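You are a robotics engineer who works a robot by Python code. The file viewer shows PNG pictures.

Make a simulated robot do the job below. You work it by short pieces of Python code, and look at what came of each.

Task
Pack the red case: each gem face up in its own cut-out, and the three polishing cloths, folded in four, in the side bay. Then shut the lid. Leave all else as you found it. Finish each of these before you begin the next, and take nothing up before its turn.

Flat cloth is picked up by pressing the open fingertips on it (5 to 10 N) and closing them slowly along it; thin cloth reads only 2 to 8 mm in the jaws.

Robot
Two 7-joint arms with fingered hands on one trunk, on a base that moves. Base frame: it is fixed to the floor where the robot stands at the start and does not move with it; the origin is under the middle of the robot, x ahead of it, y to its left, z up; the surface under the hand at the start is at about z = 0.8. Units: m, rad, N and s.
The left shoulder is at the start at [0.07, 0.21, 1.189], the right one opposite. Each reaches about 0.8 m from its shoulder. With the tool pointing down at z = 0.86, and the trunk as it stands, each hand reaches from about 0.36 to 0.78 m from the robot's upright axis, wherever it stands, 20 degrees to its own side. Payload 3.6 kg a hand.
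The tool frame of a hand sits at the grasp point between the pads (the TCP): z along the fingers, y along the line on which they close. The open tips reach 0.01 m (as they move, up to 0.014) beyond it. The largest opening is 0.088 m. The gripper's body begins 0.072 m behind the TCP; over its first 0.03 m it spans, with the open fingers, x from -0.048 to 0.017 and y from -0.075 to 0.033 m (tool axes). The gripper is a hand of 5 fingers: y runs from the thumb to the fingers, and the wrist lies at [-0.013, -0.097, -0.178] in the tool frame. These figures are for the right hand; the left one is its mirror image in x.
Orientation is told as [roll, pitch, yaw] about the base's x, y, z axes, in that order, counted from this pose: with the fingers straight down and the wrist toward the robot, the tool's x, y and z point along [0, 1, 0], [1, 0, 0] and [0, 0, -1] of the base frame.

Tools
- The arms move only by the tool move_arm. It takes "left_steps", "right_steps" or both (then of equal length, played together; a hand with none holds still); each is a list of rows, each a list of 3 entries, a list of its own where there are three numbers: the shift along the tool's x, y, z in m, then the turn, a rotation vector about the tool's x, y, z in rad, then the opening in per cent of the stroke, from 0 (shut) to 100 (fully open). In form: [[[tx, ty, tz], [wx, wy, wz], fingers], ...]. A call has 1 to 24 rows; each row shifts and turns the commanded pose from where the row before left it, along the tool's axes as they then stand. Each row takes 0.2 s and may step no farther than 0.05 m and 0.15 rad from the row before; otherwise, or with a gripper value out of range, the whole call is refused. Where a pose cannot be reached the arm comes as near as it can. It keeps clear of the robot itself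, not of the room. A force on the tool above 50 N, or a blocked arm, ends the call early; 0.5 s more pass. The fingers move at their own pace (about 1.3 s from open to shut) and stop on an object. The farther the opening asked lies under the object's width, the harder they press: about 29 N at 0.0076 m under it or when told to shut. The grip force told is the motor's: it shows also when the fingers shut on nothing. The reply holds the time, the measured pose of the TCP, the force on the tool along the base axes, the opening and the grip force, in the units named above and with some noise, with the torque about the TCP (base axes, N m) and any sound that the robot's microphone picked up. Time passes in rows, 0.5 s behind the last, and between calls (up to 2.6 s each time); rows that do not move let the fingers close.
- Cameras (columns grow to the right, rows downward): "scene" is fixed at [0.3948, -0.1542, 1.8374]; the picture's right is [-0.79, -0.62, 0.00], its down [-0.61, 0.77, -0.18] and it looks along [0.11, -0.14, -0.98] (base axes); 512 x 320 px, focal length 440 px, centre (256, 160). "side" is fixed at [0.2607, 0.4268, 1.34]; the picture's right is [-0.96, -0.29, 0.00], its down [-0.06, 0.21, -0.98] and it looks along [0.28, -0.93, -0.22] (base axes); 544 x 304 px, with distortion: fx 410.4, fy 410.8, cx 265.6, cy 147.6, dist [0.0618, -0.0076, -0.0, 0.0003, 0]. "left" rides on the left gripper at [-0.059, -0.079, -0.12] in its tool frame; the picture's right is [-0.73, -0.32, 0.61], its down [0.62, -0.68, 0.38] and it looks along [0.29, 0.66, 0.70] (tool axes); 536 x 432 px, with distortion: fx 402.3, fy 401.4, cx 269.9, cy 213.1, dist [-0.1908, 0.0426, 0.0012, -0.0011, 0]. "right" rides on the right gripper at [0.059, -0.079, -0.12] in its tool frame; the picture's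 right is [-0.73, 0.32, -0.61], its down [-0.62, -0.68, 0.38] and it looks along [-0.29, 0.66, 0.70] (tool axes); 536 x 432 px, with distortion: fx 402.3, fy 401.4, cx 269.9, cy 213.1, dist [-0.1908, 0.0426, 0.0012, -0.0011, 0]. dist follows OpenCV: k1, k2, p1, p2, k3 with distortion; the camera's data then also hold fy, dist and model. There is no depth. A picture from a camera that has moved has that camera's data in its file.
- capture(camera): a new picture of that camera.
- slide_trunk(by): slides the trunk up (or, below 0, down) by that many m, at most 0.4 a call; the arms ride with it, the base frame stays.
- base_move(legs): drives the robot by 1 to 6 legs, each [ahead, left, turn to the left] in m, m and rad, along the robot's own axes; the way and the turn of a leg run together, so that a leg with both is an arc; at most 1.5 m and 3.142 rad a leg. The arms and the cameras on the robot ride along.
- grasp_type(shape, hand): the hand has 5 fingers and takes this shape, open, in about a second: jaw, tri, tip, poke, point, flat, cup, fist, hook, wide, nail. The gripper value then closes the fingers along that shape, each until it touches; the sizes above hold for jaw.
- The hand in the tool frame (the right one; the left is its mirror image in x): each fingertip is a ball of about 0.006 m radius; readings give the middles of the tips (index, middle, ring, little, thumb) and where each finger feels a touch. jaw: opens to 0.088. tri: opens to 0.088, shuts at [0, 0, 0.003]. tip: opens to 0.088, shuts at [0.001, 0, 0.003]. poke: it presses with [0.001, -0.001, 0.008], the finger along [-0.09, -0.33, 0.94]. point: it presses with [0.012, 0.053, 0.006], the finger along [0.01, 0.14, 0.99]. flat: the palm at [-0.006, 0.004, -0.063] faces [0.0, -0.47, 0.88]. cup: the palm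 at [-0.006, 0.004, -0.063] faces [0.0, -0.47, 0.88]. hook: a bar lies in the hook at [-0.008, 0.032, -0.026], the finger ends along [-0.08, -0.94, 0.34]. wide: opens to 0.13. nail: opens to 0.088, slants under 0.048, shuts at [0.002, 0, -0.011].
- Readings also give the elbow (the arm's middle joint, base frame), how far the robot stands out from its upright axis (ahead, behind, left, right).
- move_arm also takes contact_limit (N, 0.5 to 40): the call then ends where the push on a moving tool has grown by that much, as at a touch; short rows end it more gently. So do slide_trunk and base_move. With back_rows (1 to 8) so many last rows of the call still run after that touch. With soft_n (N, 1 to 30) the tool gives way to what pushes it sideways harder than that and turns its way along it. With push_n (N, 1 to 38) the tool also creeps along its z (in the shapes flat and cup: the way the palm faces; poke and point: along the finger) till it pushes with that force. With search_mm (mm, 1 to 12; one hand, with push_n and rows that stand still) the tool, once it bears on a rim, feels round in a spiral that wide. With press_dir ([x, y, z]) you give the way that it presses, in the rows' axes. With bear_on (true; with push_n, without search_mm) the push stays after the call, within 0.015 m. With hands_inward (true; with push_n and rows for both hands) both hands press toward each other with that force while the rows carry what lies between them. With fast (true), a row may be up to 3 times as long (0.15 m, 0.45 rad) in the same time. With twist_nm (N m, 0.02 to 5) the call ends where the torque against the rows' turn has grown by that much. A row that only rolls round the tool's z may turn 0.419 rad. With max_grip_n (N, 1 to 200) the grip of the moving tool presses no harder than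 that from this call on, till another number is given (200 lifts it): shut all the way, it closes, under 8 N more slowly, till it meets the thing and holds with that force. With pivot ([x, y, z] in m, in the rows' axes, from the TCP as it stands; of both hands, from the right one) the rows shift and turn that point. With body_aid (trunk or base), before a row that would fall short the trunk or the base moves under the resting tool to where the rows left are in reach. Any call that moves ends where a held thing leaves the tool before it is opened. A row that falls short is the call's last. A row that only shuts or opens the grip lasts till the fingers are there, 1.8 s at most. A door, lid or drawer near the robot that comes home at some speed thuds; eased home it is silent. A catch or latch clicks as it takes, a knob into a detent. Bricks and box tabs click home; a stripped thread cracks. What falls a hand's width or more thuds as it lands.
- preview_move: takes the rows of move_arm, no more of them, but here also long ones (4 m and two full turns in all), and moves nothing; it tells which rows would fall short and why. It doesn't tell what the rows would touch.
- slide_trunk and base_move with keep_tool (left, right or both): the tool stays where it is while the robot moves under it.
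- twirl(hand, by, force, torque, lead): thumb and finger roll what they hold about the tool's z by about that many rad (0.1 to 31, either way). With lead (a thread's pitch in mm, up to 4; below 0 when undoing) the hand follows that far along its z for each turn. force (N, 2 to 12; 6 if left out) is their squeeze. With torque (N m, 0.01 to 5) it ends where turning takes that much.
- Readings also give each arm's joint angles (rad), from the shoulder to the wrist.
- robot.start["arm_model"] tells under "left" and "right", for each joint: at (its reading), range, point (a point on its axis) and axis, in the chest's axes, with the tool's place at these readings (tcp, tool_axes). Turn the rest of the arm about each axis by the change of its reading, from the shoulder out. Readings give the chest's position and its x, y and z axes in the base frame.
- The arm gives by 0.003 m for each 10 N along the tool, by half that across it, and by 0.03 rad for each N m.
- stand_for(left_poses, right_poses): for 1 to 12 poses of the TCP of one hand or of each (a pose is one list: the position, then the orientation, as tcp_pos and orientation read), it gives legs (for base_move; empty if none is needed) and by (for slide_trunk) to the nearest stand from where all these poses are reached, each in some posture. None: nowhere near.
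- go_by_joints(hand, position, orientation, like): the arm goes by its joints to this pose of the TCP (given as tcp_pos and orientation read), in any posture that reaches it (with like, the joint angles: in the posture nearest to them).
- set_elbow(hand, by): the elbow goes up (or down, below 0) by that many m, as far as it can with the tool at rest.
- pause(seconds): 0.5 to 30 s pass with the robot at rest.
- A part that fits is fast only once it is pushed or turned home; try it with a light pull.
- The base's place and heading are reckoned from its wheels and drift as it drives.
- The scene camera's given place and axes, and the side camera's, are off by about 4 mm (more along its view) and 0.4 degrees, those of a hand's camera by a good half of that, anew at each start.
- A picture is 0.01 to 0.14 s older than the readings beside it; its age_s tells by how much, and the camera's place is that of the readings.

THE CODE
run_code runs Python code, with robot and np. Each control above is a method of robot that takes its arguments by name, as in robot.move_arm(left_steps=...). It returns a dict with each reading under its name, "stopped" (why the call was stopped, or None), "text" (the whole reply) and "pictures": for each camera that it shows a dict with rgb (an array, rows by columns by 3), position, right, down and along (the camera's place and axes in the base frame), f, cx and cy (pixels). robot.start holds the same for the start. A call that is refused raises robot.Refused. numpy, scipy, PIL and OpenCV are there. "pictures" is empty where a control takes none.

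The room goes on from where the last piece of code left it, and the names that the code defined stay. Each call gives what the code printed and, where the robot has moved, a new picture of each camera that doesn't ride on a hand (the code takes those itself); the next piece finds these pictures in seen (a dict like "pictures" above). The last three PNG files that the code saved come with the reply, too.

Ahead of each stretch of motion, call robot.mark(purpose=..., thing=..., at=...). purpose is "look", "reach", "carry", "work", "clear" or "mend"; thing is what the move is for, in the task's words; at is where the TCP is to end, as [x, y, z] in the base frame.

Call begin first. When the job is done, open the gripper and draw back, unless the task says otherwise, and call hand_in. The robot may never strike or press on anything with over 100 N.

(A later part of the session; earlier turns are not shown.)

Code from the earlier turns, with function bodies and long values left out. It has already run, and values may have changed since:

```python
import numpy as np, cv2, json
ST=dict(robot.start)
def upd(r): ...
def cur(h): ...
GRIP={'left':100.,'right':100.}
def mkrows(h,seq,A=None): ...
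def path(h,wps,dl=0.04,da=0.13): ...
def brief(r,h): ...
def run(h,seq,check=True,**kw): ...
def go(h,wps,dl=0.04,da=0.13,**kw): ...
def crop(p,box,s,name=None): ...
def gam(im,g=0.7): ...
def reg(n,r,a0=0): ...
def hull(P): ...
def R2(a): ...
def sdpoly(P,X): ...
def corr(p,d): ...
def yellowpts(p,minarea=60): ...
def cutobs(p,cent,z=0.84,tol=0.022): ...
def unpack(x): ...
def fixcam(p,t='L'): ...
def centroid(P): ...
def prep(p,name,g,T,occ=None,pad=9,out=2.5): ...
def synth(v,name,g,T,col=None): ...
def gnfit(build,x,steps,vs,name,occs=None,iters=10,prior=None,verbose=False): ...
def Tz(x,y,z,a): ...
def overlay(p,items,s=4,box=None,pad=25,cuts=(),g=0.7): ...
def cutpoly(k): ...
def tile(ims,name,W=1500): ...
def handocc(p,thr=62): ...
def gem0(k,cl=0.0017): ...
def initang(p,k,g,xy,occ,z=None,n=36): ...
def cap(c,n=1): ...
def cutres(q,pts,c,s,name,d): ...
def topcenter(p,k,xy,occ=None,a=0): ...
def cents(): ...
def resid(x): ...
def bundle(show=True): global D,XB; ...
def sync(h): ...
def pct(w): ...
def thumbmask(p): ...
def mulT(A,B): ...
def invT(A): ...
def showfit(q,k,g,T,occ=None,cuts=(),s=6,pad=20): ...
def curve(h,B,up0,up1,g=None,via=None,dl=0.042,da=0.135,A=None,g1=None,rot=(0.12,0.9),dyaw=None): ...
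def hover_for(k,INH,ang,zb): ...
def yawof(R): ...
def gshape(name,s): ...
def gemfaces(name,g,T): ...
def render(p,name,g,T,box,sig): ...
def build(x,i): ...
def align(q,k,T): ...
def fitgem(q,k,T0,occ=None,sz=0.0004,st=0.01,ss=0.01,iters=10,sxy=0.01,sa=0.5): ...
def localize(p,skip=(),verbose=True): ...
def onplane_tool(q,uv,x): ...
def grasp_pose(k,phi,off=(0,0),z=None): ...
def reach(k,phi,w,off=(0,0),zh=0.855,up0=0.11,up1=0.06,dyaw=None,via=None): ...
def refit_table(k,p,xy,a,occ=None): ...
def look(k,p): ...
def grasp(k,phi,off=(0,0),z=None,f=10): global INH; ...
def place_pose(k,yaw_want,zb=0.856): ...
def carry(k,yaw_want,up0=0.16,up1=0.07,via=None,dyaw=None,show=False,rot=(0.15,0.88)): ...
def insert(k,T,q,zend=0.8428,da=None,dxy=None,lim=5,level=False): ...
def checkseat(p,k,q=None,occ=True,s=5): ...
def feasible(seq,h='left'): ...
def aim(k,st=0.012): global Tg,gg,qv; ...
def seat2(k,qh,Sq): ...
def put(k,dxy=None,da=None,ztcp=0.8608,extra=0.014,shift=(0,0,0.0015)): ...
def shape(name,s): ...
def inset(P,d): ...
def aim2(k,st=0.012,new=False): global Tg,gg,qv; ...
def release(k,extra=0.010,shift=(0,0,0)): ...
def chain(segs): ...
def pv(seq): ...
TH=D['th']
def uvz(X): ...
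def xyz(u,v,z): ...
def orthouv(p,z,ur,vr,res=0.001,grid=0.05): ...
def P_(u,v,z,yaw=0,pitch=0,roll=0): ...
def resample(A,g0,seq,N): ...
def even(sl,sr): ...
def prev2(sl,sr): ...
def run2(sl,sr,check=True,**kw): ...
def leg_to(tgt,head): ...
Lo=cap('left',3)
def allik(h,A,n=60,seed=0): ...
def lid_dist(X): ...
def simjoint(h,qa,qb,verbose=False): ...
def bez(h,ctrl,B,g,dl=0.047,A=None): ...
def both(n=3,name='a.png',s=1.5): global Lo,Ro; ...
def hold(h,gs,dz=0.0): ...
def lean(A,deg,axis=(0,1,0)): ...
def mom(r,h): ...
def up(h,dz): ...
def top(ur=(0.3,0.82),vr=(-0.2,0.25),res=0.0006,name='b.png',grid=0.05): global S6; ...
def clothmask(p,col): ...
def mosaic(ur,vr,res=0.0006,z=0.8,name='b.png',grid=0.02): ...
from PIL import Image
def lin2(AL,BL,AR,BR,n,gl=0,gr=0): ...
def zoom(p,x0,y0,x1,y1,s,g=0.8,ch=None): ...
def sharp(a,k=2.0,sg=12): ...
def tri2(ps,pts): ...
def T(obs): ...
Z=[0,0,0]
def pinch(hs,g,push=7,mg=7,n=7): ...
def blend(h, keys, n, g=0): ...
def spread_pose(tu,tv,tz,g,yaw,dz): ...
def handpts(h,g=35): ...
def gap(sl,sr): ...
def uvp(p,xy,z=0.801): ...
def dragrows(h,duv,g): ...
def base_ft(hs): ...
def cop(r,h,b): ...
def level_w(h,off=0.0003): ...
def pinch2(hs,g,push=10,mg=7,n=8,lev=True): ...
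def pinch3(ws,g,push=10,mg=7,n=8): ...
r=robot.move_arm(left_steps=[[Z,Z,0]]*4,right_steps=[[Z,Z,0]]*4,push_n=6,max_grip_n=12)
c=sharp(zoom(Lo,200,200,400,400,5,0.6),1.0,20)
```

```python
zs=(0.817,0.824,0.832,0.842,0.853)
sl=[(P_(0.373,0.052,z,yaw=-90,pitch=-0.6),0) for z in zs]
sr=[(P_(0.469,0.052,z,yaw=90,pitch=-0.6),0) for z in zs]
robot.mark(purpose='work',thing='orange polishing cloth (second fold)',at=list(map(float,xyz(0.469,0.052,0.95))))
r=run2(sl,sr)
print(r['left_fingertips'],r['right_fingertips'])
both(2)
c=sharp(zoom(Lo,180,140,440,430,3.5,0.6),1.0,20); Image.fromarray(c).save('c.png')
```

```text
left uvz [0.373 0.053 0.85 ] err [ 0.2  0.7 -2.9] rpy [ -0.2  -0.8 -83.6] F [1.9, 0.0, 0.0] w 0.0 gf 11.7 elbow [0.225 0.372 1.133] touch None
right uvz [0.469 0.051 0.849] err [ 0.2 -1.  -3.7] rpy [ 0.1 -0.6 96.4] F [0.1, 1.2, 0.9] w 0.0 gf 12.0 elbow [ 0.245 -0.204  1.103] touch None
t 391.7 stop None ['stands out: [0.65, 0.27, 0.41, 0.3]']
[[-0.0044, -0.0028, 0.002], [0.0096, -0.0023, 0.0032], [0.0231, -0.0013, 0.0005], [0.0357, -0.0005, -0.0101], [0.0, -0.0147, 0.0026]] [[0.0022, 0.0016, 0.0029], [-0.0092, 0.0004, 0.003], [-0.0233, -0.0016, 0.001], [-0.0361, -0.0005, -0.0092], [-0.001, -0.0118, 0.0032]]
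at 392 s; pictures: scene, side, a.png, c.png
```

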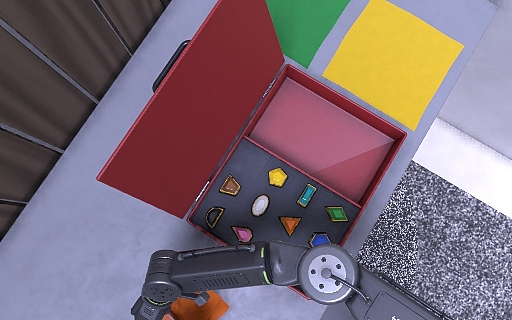

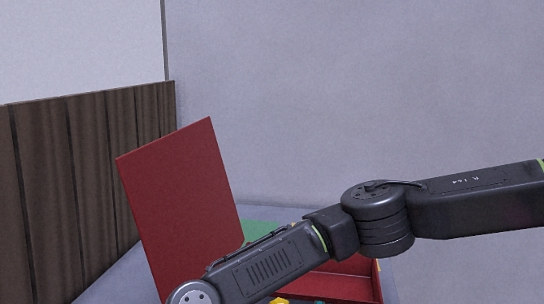

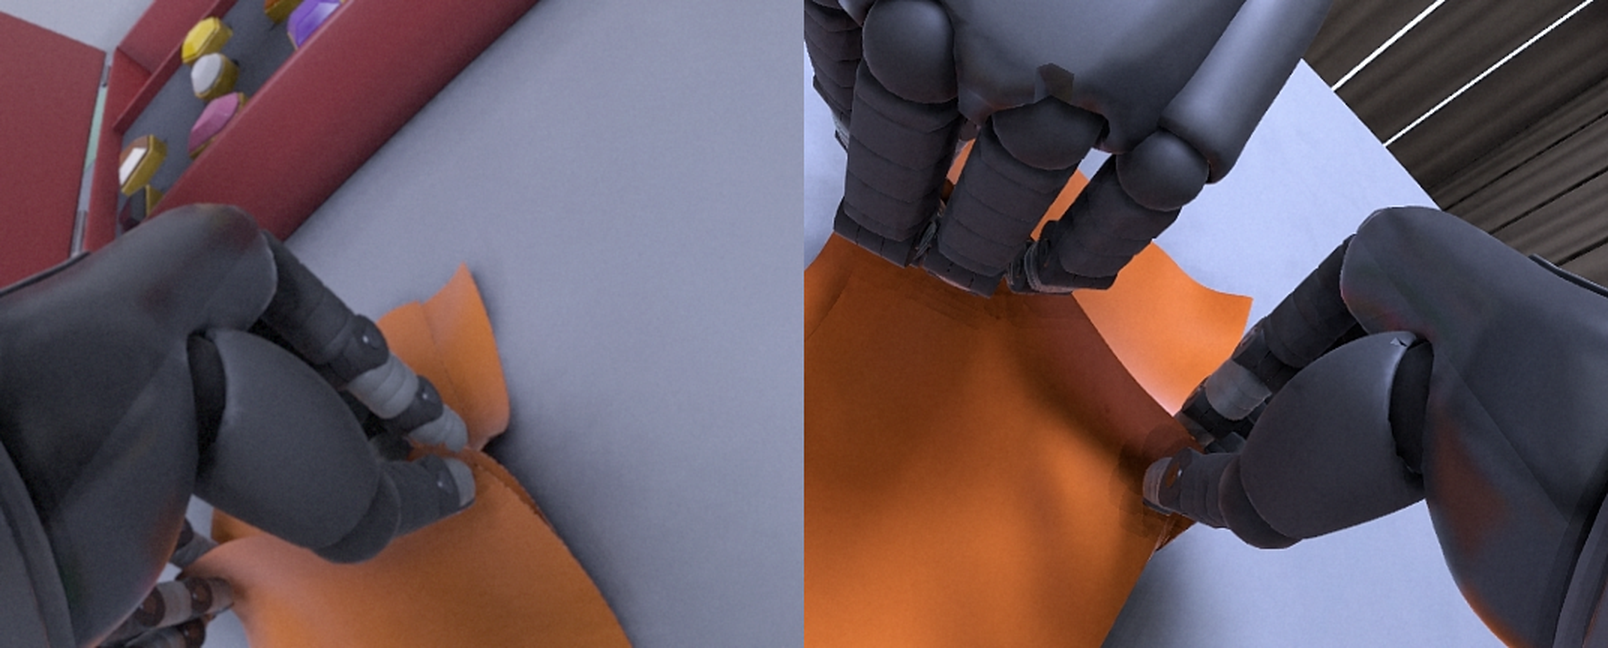

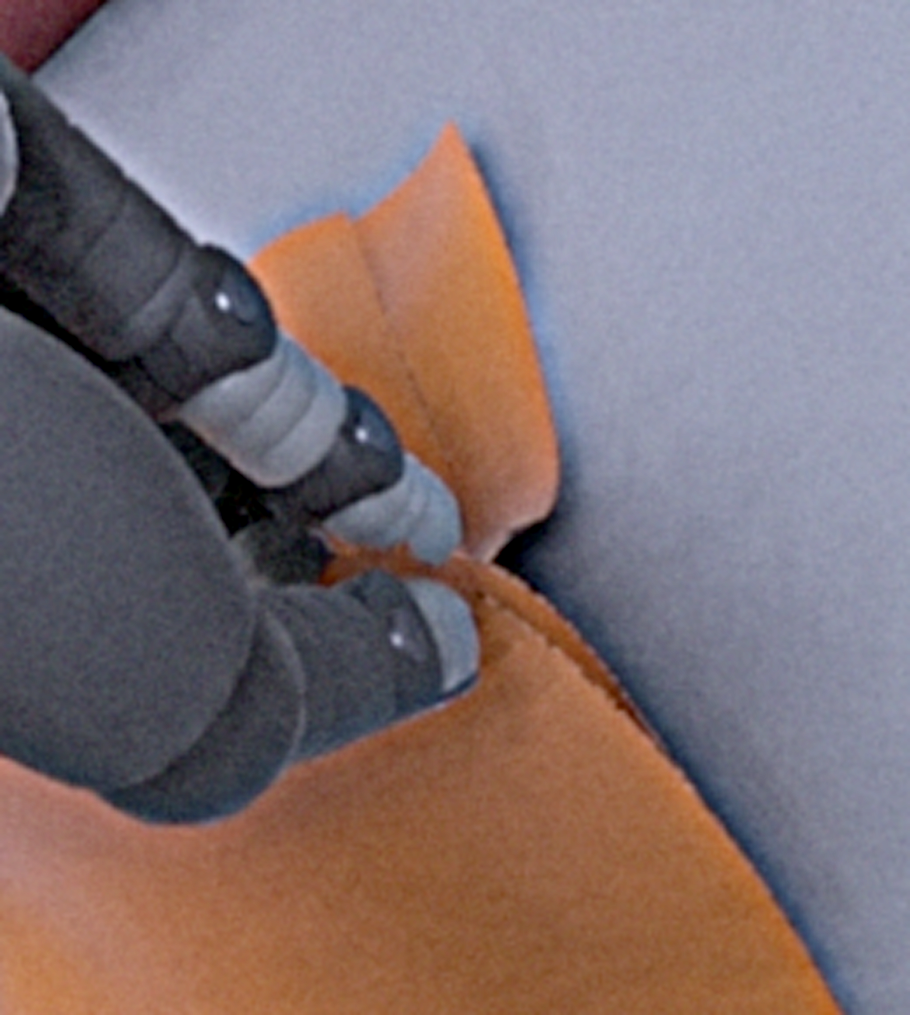

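```python
zs=(0.865,0.878,0.892,0.906)
sl=[(P_(0.374,0.052,z,yaw=-90,pitch=-0.6),0) for z in zs]
sr=[(P_(0.468,0.052,z,yaw=90,pitch=-0.6),0) for z in zs]
r=run2(sl,sr)
print(r['left_fingertips'],r['right_fingertips'])
both(1)
c=sharp(zoom(Lo,180,140,440,430,3.5,0.6),1.0,20); Image.fromarray(c).save('c.png')
```

```text
left uvz [0.375 0.052 0.903] err [ 0.8  0.5 -3.1] rpy [ -0.2  -0.8 -83.6] F [0.3, 0.6, 0.0] w 0.0 gf 11.7 elbow [0.225 0.38  1.164] touch None
right uvz [0.468 0.051 0.903] err [ 0.1 -0.6 -3. ] rpy [ 0.  -0.5 96.4] F [1.7, 0.7, 0.7] w 0.0 gf 11.8 elbow [ 0.25  -0.221  1.135] touch None
t 393.2 stop None ['stands out: [0.65, 0.27, 0.42, 0.32]']
[[-0.0044, -0.0028, 0.002], [0.0102, -0.0022, 0.0021], [0.0231, -0.0013, 0.0005], [0.0357, -0.0005, -0.0101], [0.0, -0.0147, 0.0026]] [[0.0022, 0.0016, 0.0029], [-0.0092, 0.0004, 0.003], [-0.0233, -0.0016, 0.001], [-0.0361, -0.0005, -0.0092], [-0.001, -0.0118, 0.0032]]
at 393 s; pictures: scene, side, a.png, c.png
```

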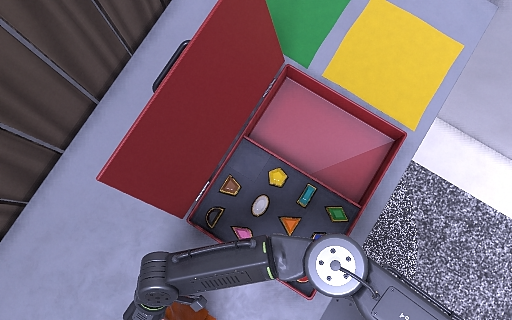

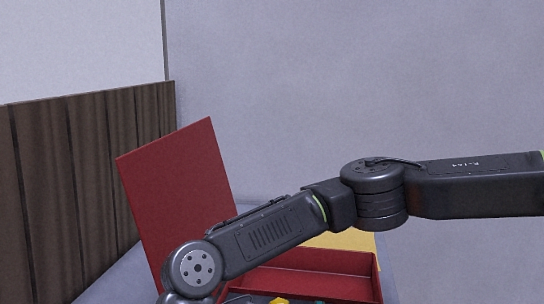

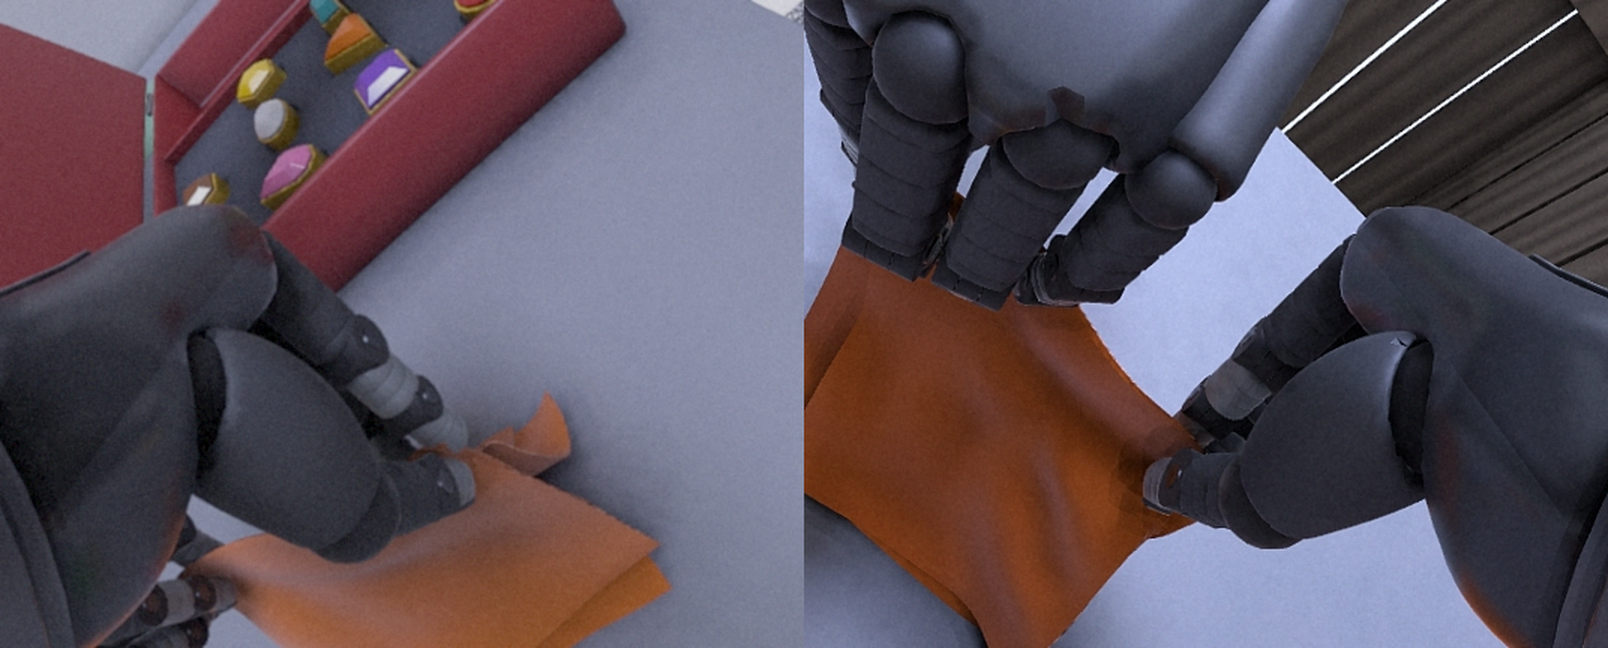

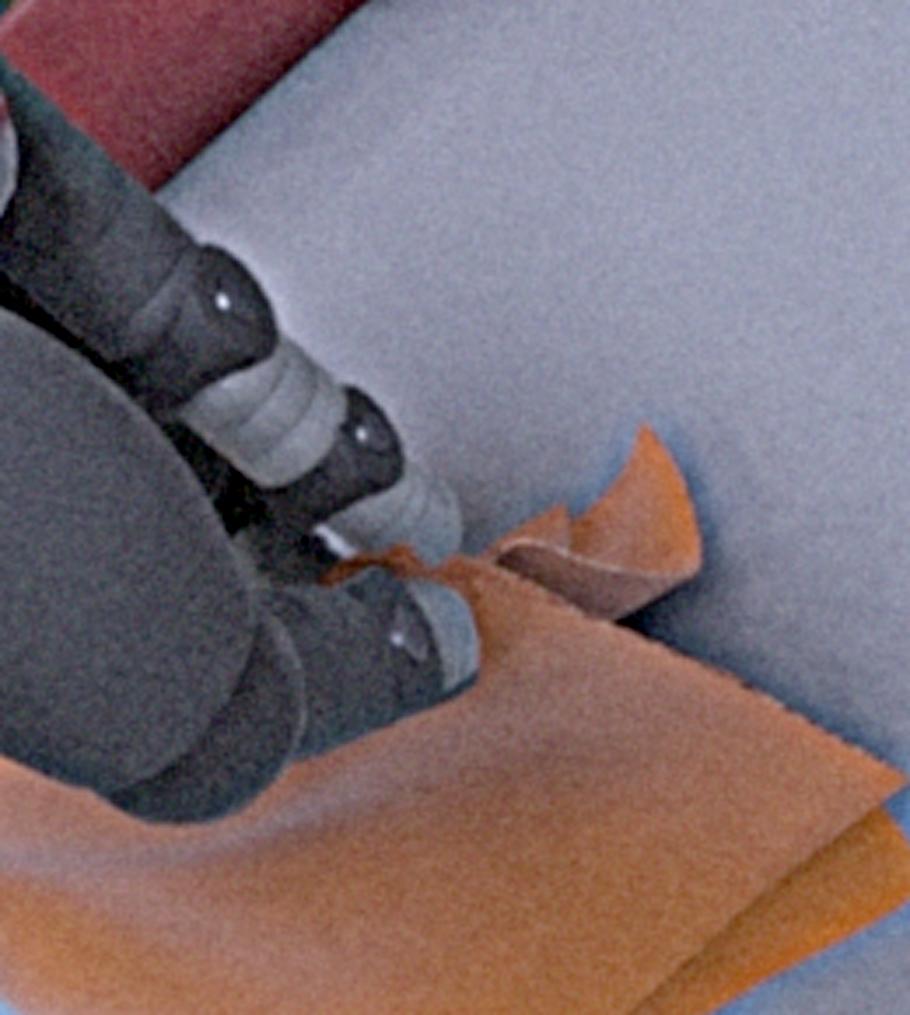

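```python
zs=(0.918,0.932,0.948,0.965)
sl=[(P_(0.374,0.052,z,yaw=-90,pitch=-0.6),0) for z in zs]
sr=[(P_(0.468,0.052,z,yaw=90,pitch=-0.6),0) for z in zs]
r=run2(sl,sr)
print(r['left_fingertips'],r['right_fingertips'])
both(1)
c=sharp(zoom(Lo,180,200,480,432,3.5,0.6),1.0,20); Image.fromarray(c).save('c.png')
```

```text
left uvz [0.374 0.053 0.962] err [ 0.3  1.3 -3.1] rpy [ -0.3  -0.8 -83.6] F [0.8, 0.5, -0.4] w 0.0 gf 11.5 elbow [0.222 0.388 1.196] touch None
right uvz [0.468 0.051 0.962] err [-0.2 -1.  -3.2] rpy [ 0.  -0.5 96.4] F [2.7, 0.2, 1.3] w 0.0 gf 12.5 elbow [ 0.252 -0.231  1.164] touch None
t 394.5 stop None ['stands out: [0.65, 0.27, 0.43, 0.33]']
[[-0.0044, -0.0028, 0.002], [0.0102, -0.0022, 0.0021], [0.0231, -0.0013, 0.0005], [0.0357, -0.0005, -0.0101], [0.0, -0.0147, 0.0026]] [[0.0022, 0.0016, 0.0029], [-0.0092, 0.0004, 0.003], [-0.0233, -0.0016, 0.001], [-0.0361, -0.0005, -0.0092], [-0.001, -0.0118, 0.0032]]
at 395 s; pictures: scene, side, a.png, c.png
```

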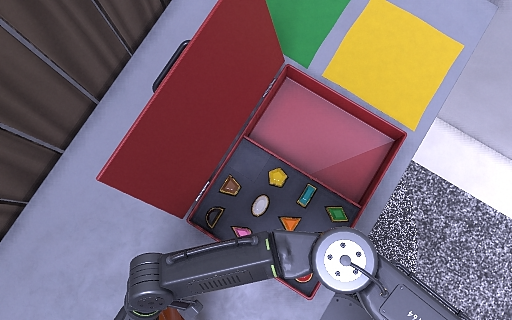

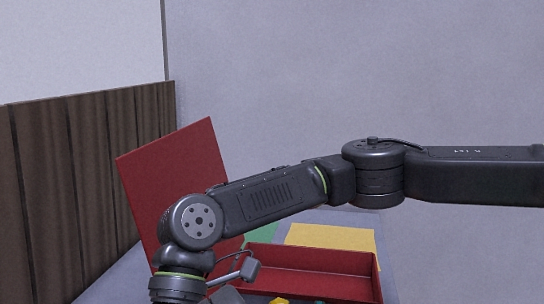

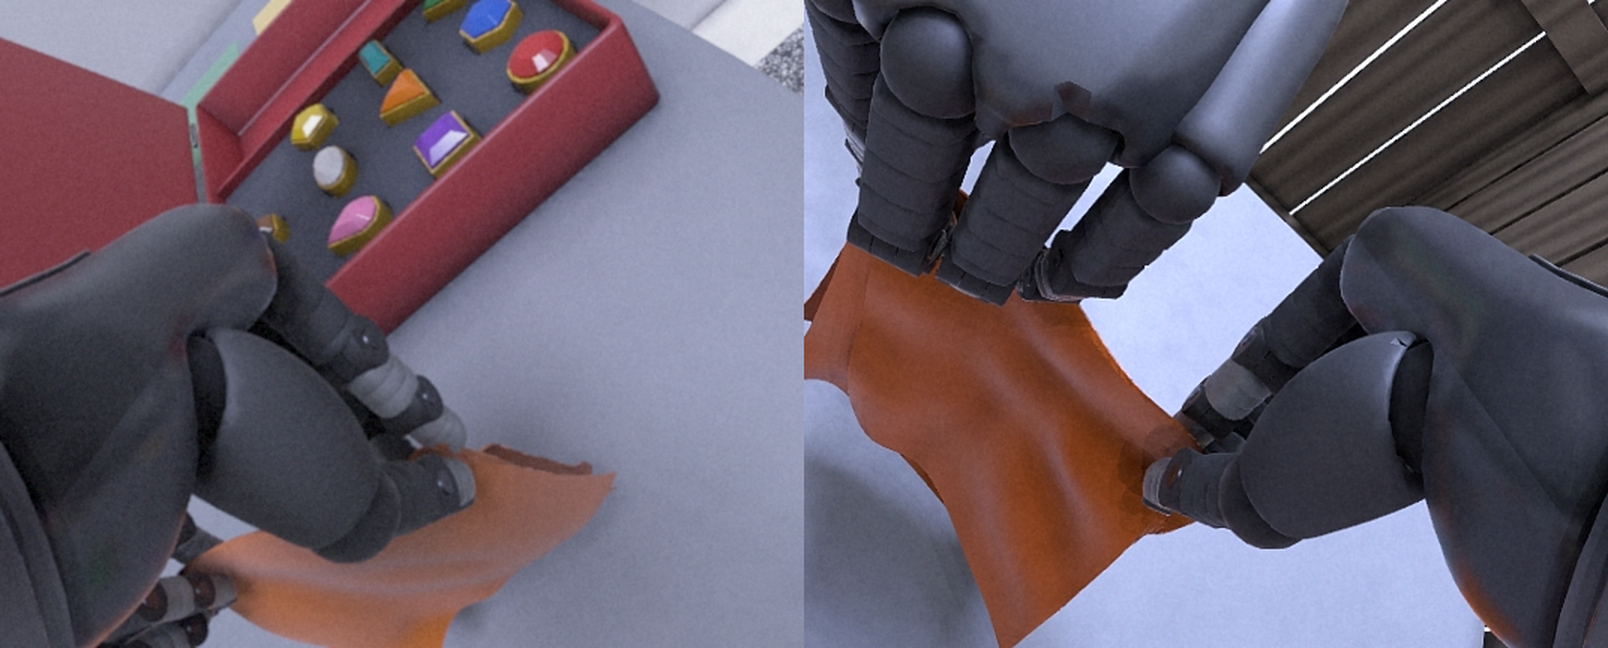

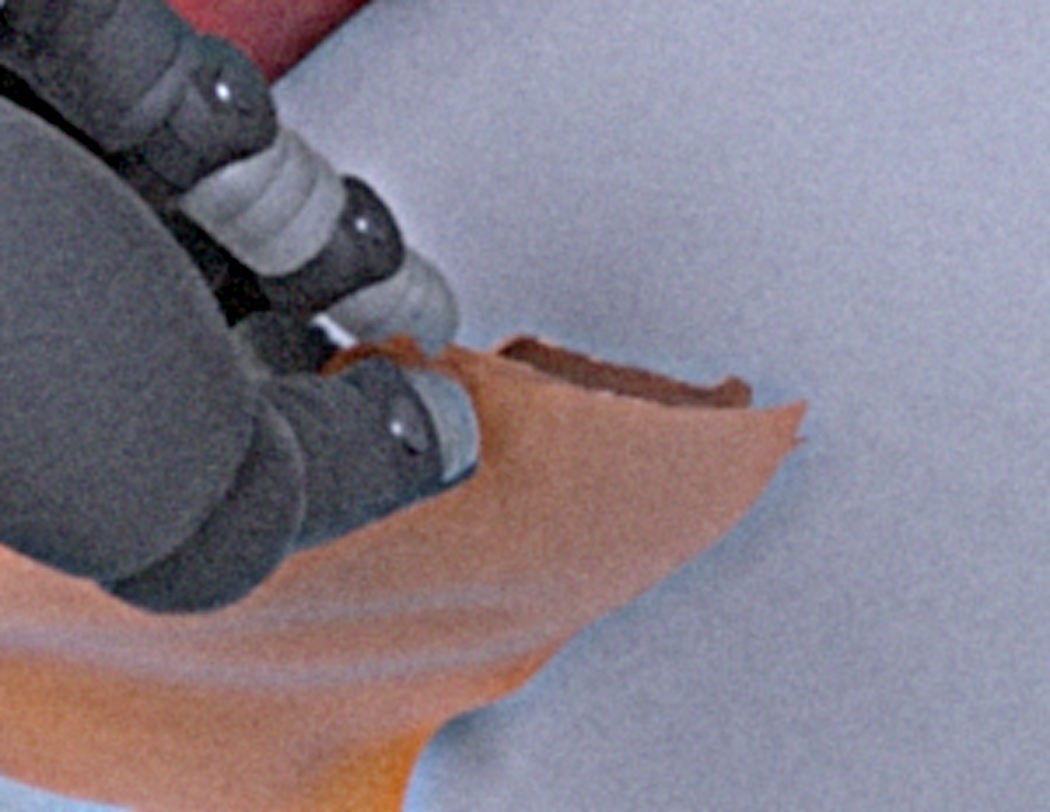

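```python
zs=(0.985,1.005,1.022)
sl=[(P_(0.371,0.052,z,yaw=-90,pitch=-0.6),0) for z in zs]
sr=[(P_(0.465,0.052,z,yaw=90,pitch=-0.6),0) for z in zs]
robot.mark(purpose='carry',thing='orange polishing cloth',at=list(map(float,xyz(0.465,-0.41,0.825))))
r=run2(sl,sr)
bp=ST['robot x, y, heading']; print(bp,uvz([bp[0],bp[1],0]))
tgt=xyz(-0.121,-0.48,0)[:2]; leg=leg_to(tgt,TH); print(leg)
r=robot.base_move(legs=[list(map(float,np.ravel(leg)))]); upd(r); sync('left'); sync('right')
print(r['stopped'],r['robot x, y, heading'],uvz(r['left_tcp_pos']),uvz(r['right_tcp_pos']),uvz(r['right_elbow']),r['stands out'])
both(1)
mosaic((0.18,0.58),(-0.62,-0.3),0.0005,z=0.869)
```

```text
left uvz [0.372 0.053 1.019] err [ 1.   1.4 -3.2] rpy [ -0.2  -0.8 -83.6] F [0.8, 0.0, -0.4] w 0.0 gf 11.7 elbow [0.218 0.392 1.224] touch None
right uvz [0.465 0.051 1.019] err [ 0.2 -1.1 -3.4] rpy [ 0.1 -0.5 96.4] F [2.2, 0.4, 0.6] w 0.0 gf 11.8 elbow [ 0.251 -0.236  1.199] touch None
t 396.4 stop None ['stands out: [0.65, 0.27, 0.43, 0.34]']
[-0.1235, 0.0177, 0.108] [-0.121  0.031  0.   ]
[0.0006891395075661512, -0.5113481912559825, 0.003636579213279173]
None [-0.0638, -0.4927, 0.109] [ 0.371 -0.461  1.019] [ 0.464 -0.462  1.019] [ 0.251 -0.75   1.199] [0.65, 0.27, 0.43, 0.34]
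at 401 s; pictures: scene, side, a.png, b.png
```

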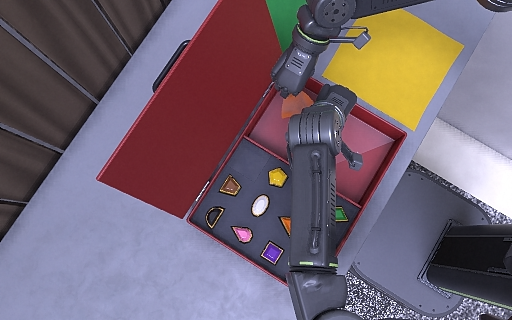

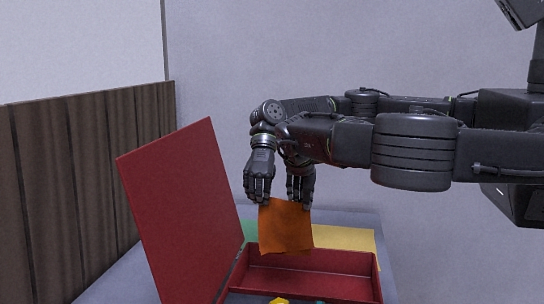

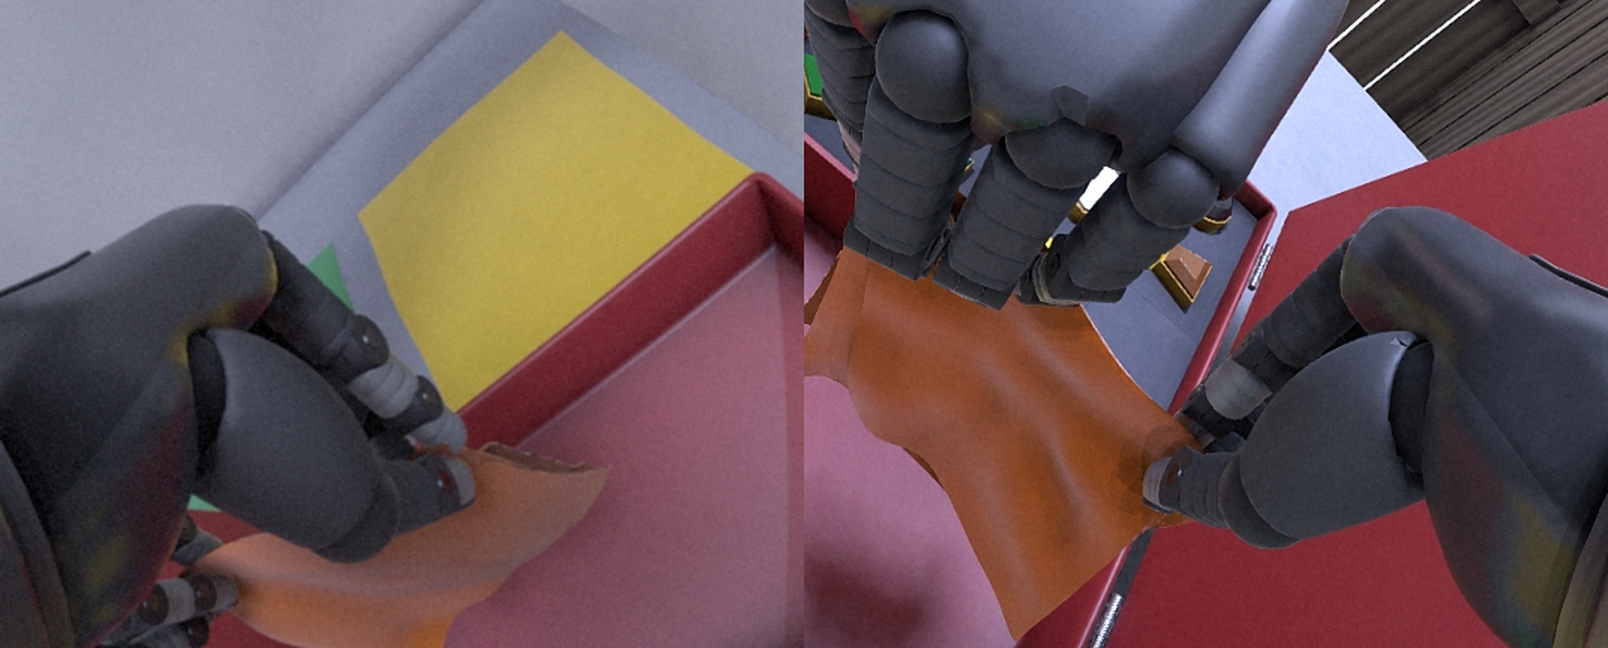

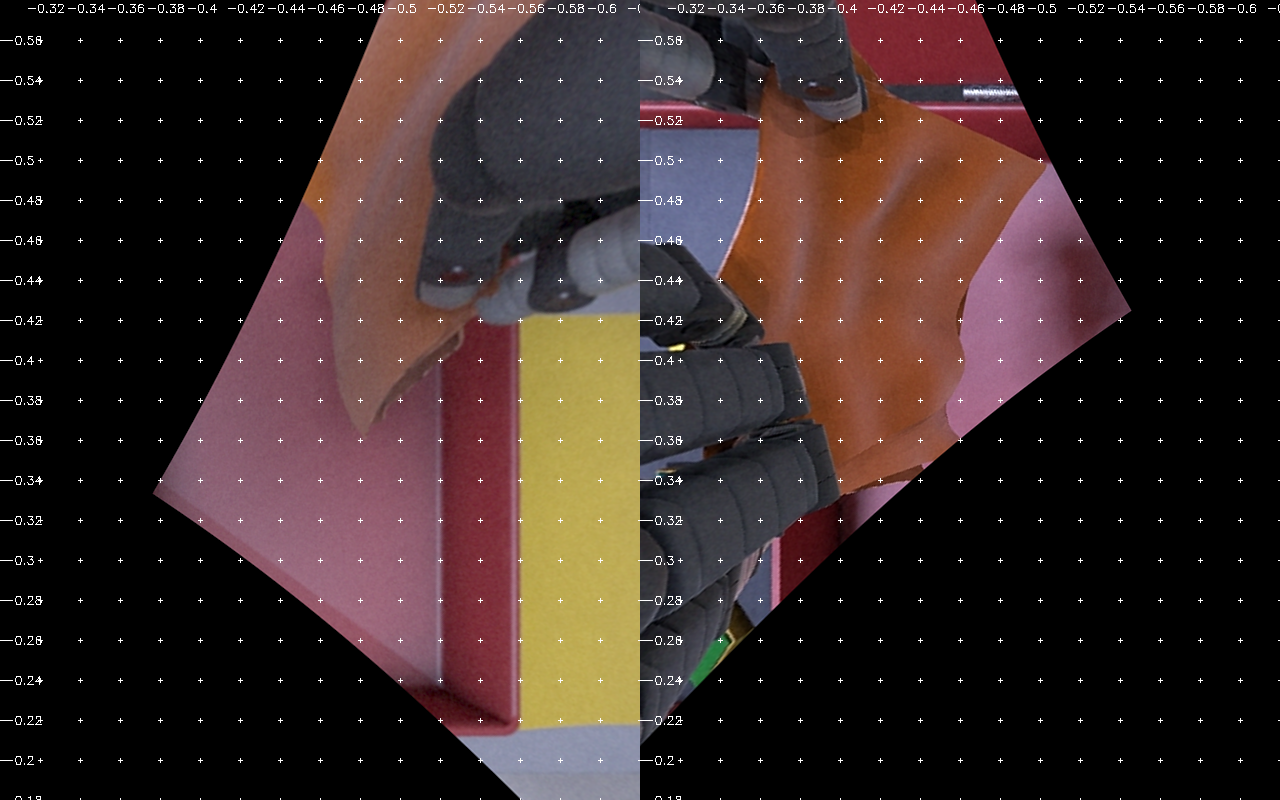

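```python
prof=[(-0.478,1.005),(-0.497,0.988),(-0.513,0.968),(-0.523,0.950),(-0.525,0.938),(-0.519,0.927),(-0.508,0.917),(-0.495,0.906),(-0.481,0.893),(-0.467,0.880),(-0.453,0.867),(-0.439,0.855),(-0.427,0.846)]
sl=[(P_(0.371,v,z,yaw=-90,pitch=-0.6),0) for v,z in prof]
sr=[(P_(0.464,v-0.001,z,yaw=90,pitch=-0.6),0) for v,z in prof]
r=run2(sl,sr)
both(1)
s=cap('side',2); Image.fromarray(sharp(zoom(s,200,170,400,304,6,0.8),0.5,10)).save('c.png')
```

```text
left uvz [ 0.371 -0.427  0.846] err [ 0.  -0.2 -0.2] rpy [  0.1  -0.6 -83.5] F [0.6, -0.2, 0.2] w 0.0 gf 12.0 elbow [ 0.21  -0.118  1.132] touch None
right uvz [ 0.464 -0.427  0.847] err [0.  0.5 0.8] rpy [ 0.1 -0.6 96.6] F [1.6, 0.0, 0.1] w 0.0 gf 11.7 elbow [ 0.244 -0.688  1.101] touch None
t 404.4 stop None ['stands out: [0.65, 0.27, 0.44, 0.27]']
at 404 s; pictures: scene, side, a.png, c.png
```

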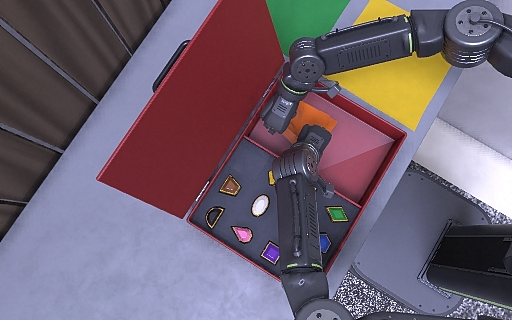

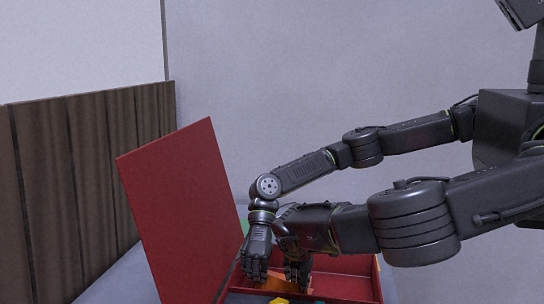

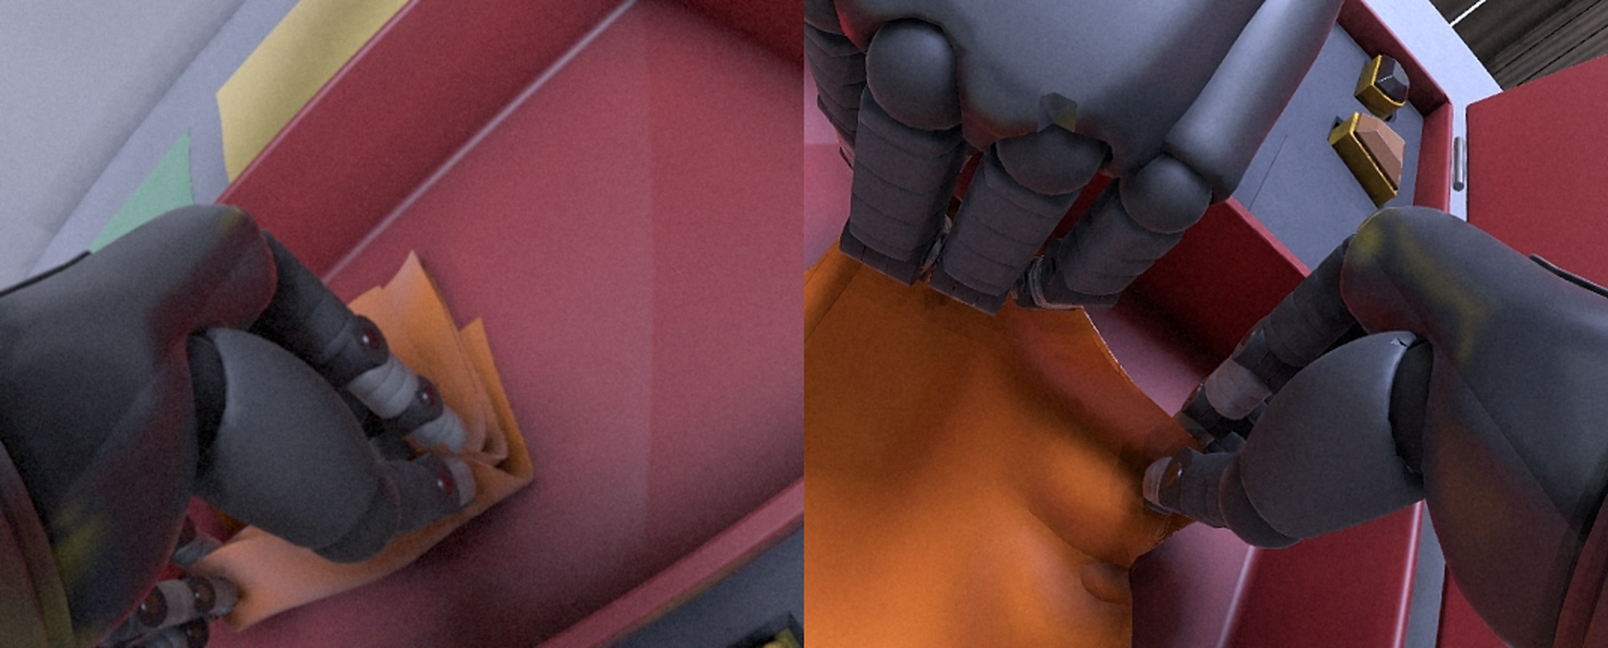

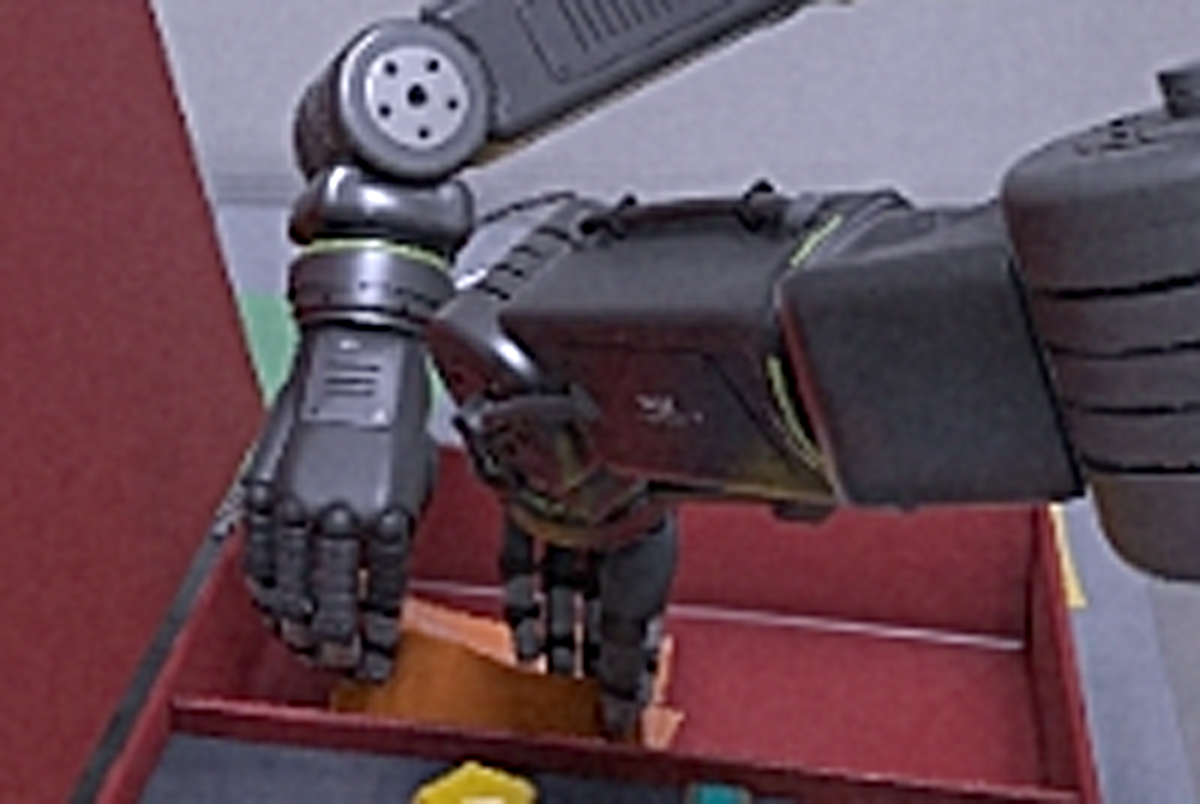

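```python
prof=[(-0.416,0.840),(-0.407,0.835),(-0.400,0.832)]
sl=[(P_(0.371,v,z,yaw=-90,pitch=-0.6),0) for v,z in prof]
sr=[(P_(0.464,v-0.001,z,yaw=90,pitch=-0.6),0) for v,z in prof]
r=run2(sl,sr,contact_limit=4)
both(1)
mosaic((0.3,0.56),(-0.58,-0.34),0.0004,z=0.809)
```

```text
left uvz [ 0.371 -0.4    0.832] err [ 0.  -0.1 -0.1] rpy [  0.1  -0.5 -83.4] F [-0.1, -1.3, 0.5] w 0.0 gf 12.3 elbow [ 0.201 -0.105  1.127] touch [None, None, None, None, [-0.0006, -0.0356, -0.0311]]
right uvz [ 0.464 -0.401  0.833] err [-0.3 -0.3  0.5] rpy [ 0.1 -0.6 96.5] F [-0.2, -0.2, 0.5] w 0.0 gf 12.3 elbow [ 0.238 -0.651  1.092] touch None
t 406.4 stop None ['stands out: [0.65, 0.27, 0.45, 0.27]']
at 406 s; pictures: scene, side, a.png, b.png
```

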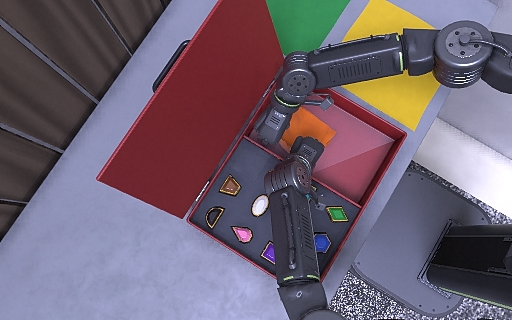

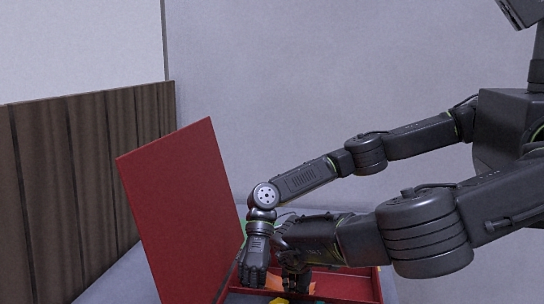

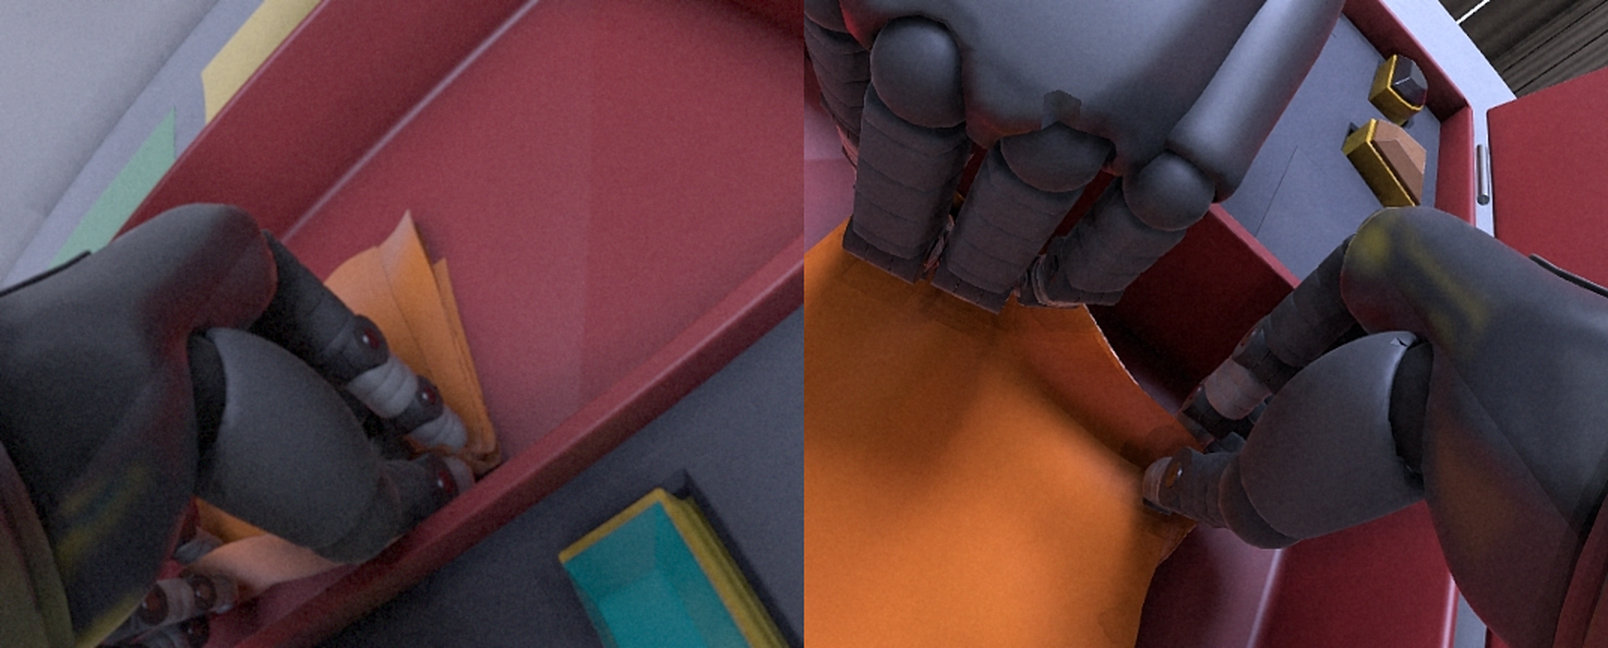

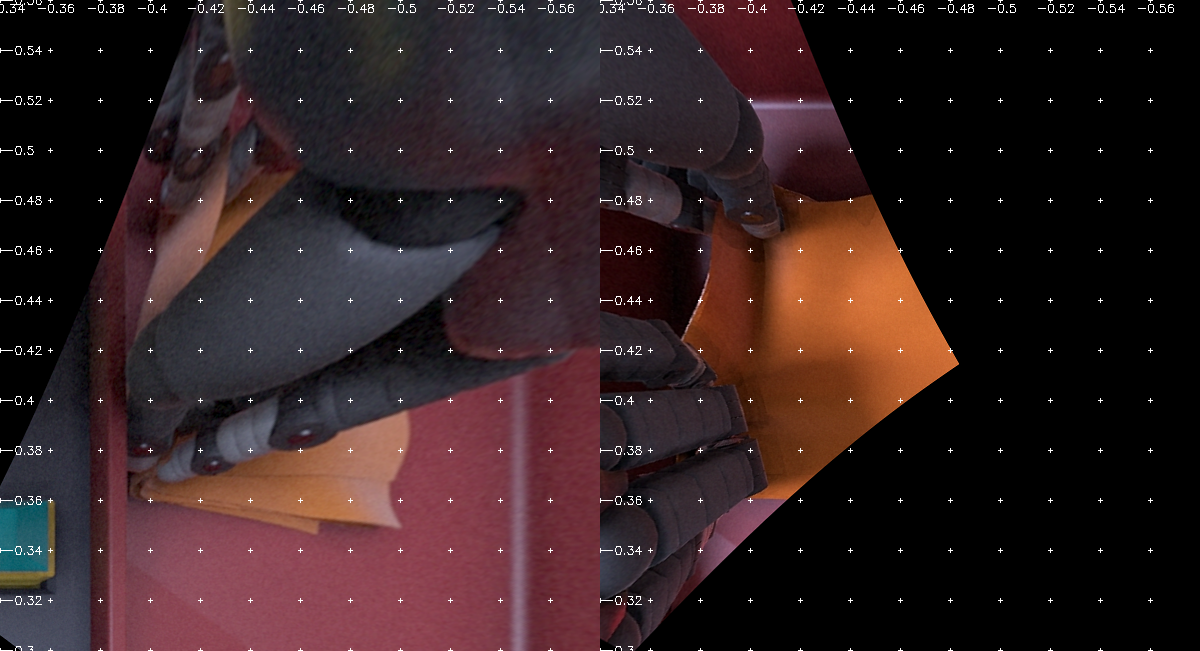

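```python
prof=[(-0.410,0.846),(-0.432,0.874),(-0.462,0.902),(-0.492,0.922),(-0.515,0.931),(-0.525,0.931),(-0.525,0.926),(-0.519,0.917),(-0.508,0.906),(-0.495,0.893),(-0.481,0.879),(-0.467,0.865),(-0.454,0.851),(-0.442,0.839),(-0.431,0.830),(-0.421,0.824)]
sl=[(P_(0.372,v,z,yaw=-90,pitch=-0.6),0) for v,z in prof]
sr=[(P_(0.465,v-0.001,z,yaw=90,pitch=-0.6),0) for v,z in prof]
robot.mark(purpose='mend',thing='orange polishing cloth',at=list(map(float,sr[-1][0][0])))
r=run2(sl,sr)
both(1)
mosaic((0.3,0.56),(-0.58,-0.34),0.0004,z=0.809)
```

```text
left uvz [ 0.372 -0.421  0.824] err [-0.4 -0.6  0.2] rpy [  0.2  -0.6 -83.5] F [1.1, -0.1, 0.8] w 0.0 gf 11.6 elbow [ 0.207 -0.12   1.118] touch None
right uvz [ 0.465 -0.421  0.826] err [0.1 0.7 2.4] rpy [ 0.  -0.6 96.6] F [1.3, 0.1, 5.5] w 0.0 gf 12.5 elbow [ 0.238 -0.667  1.089] touch None
t 410.1 stop None ['stands out: [0.65, 0.27, 0.44, 0.27]']
at 410 s; pictures: scene, side, a.png, b.png
```

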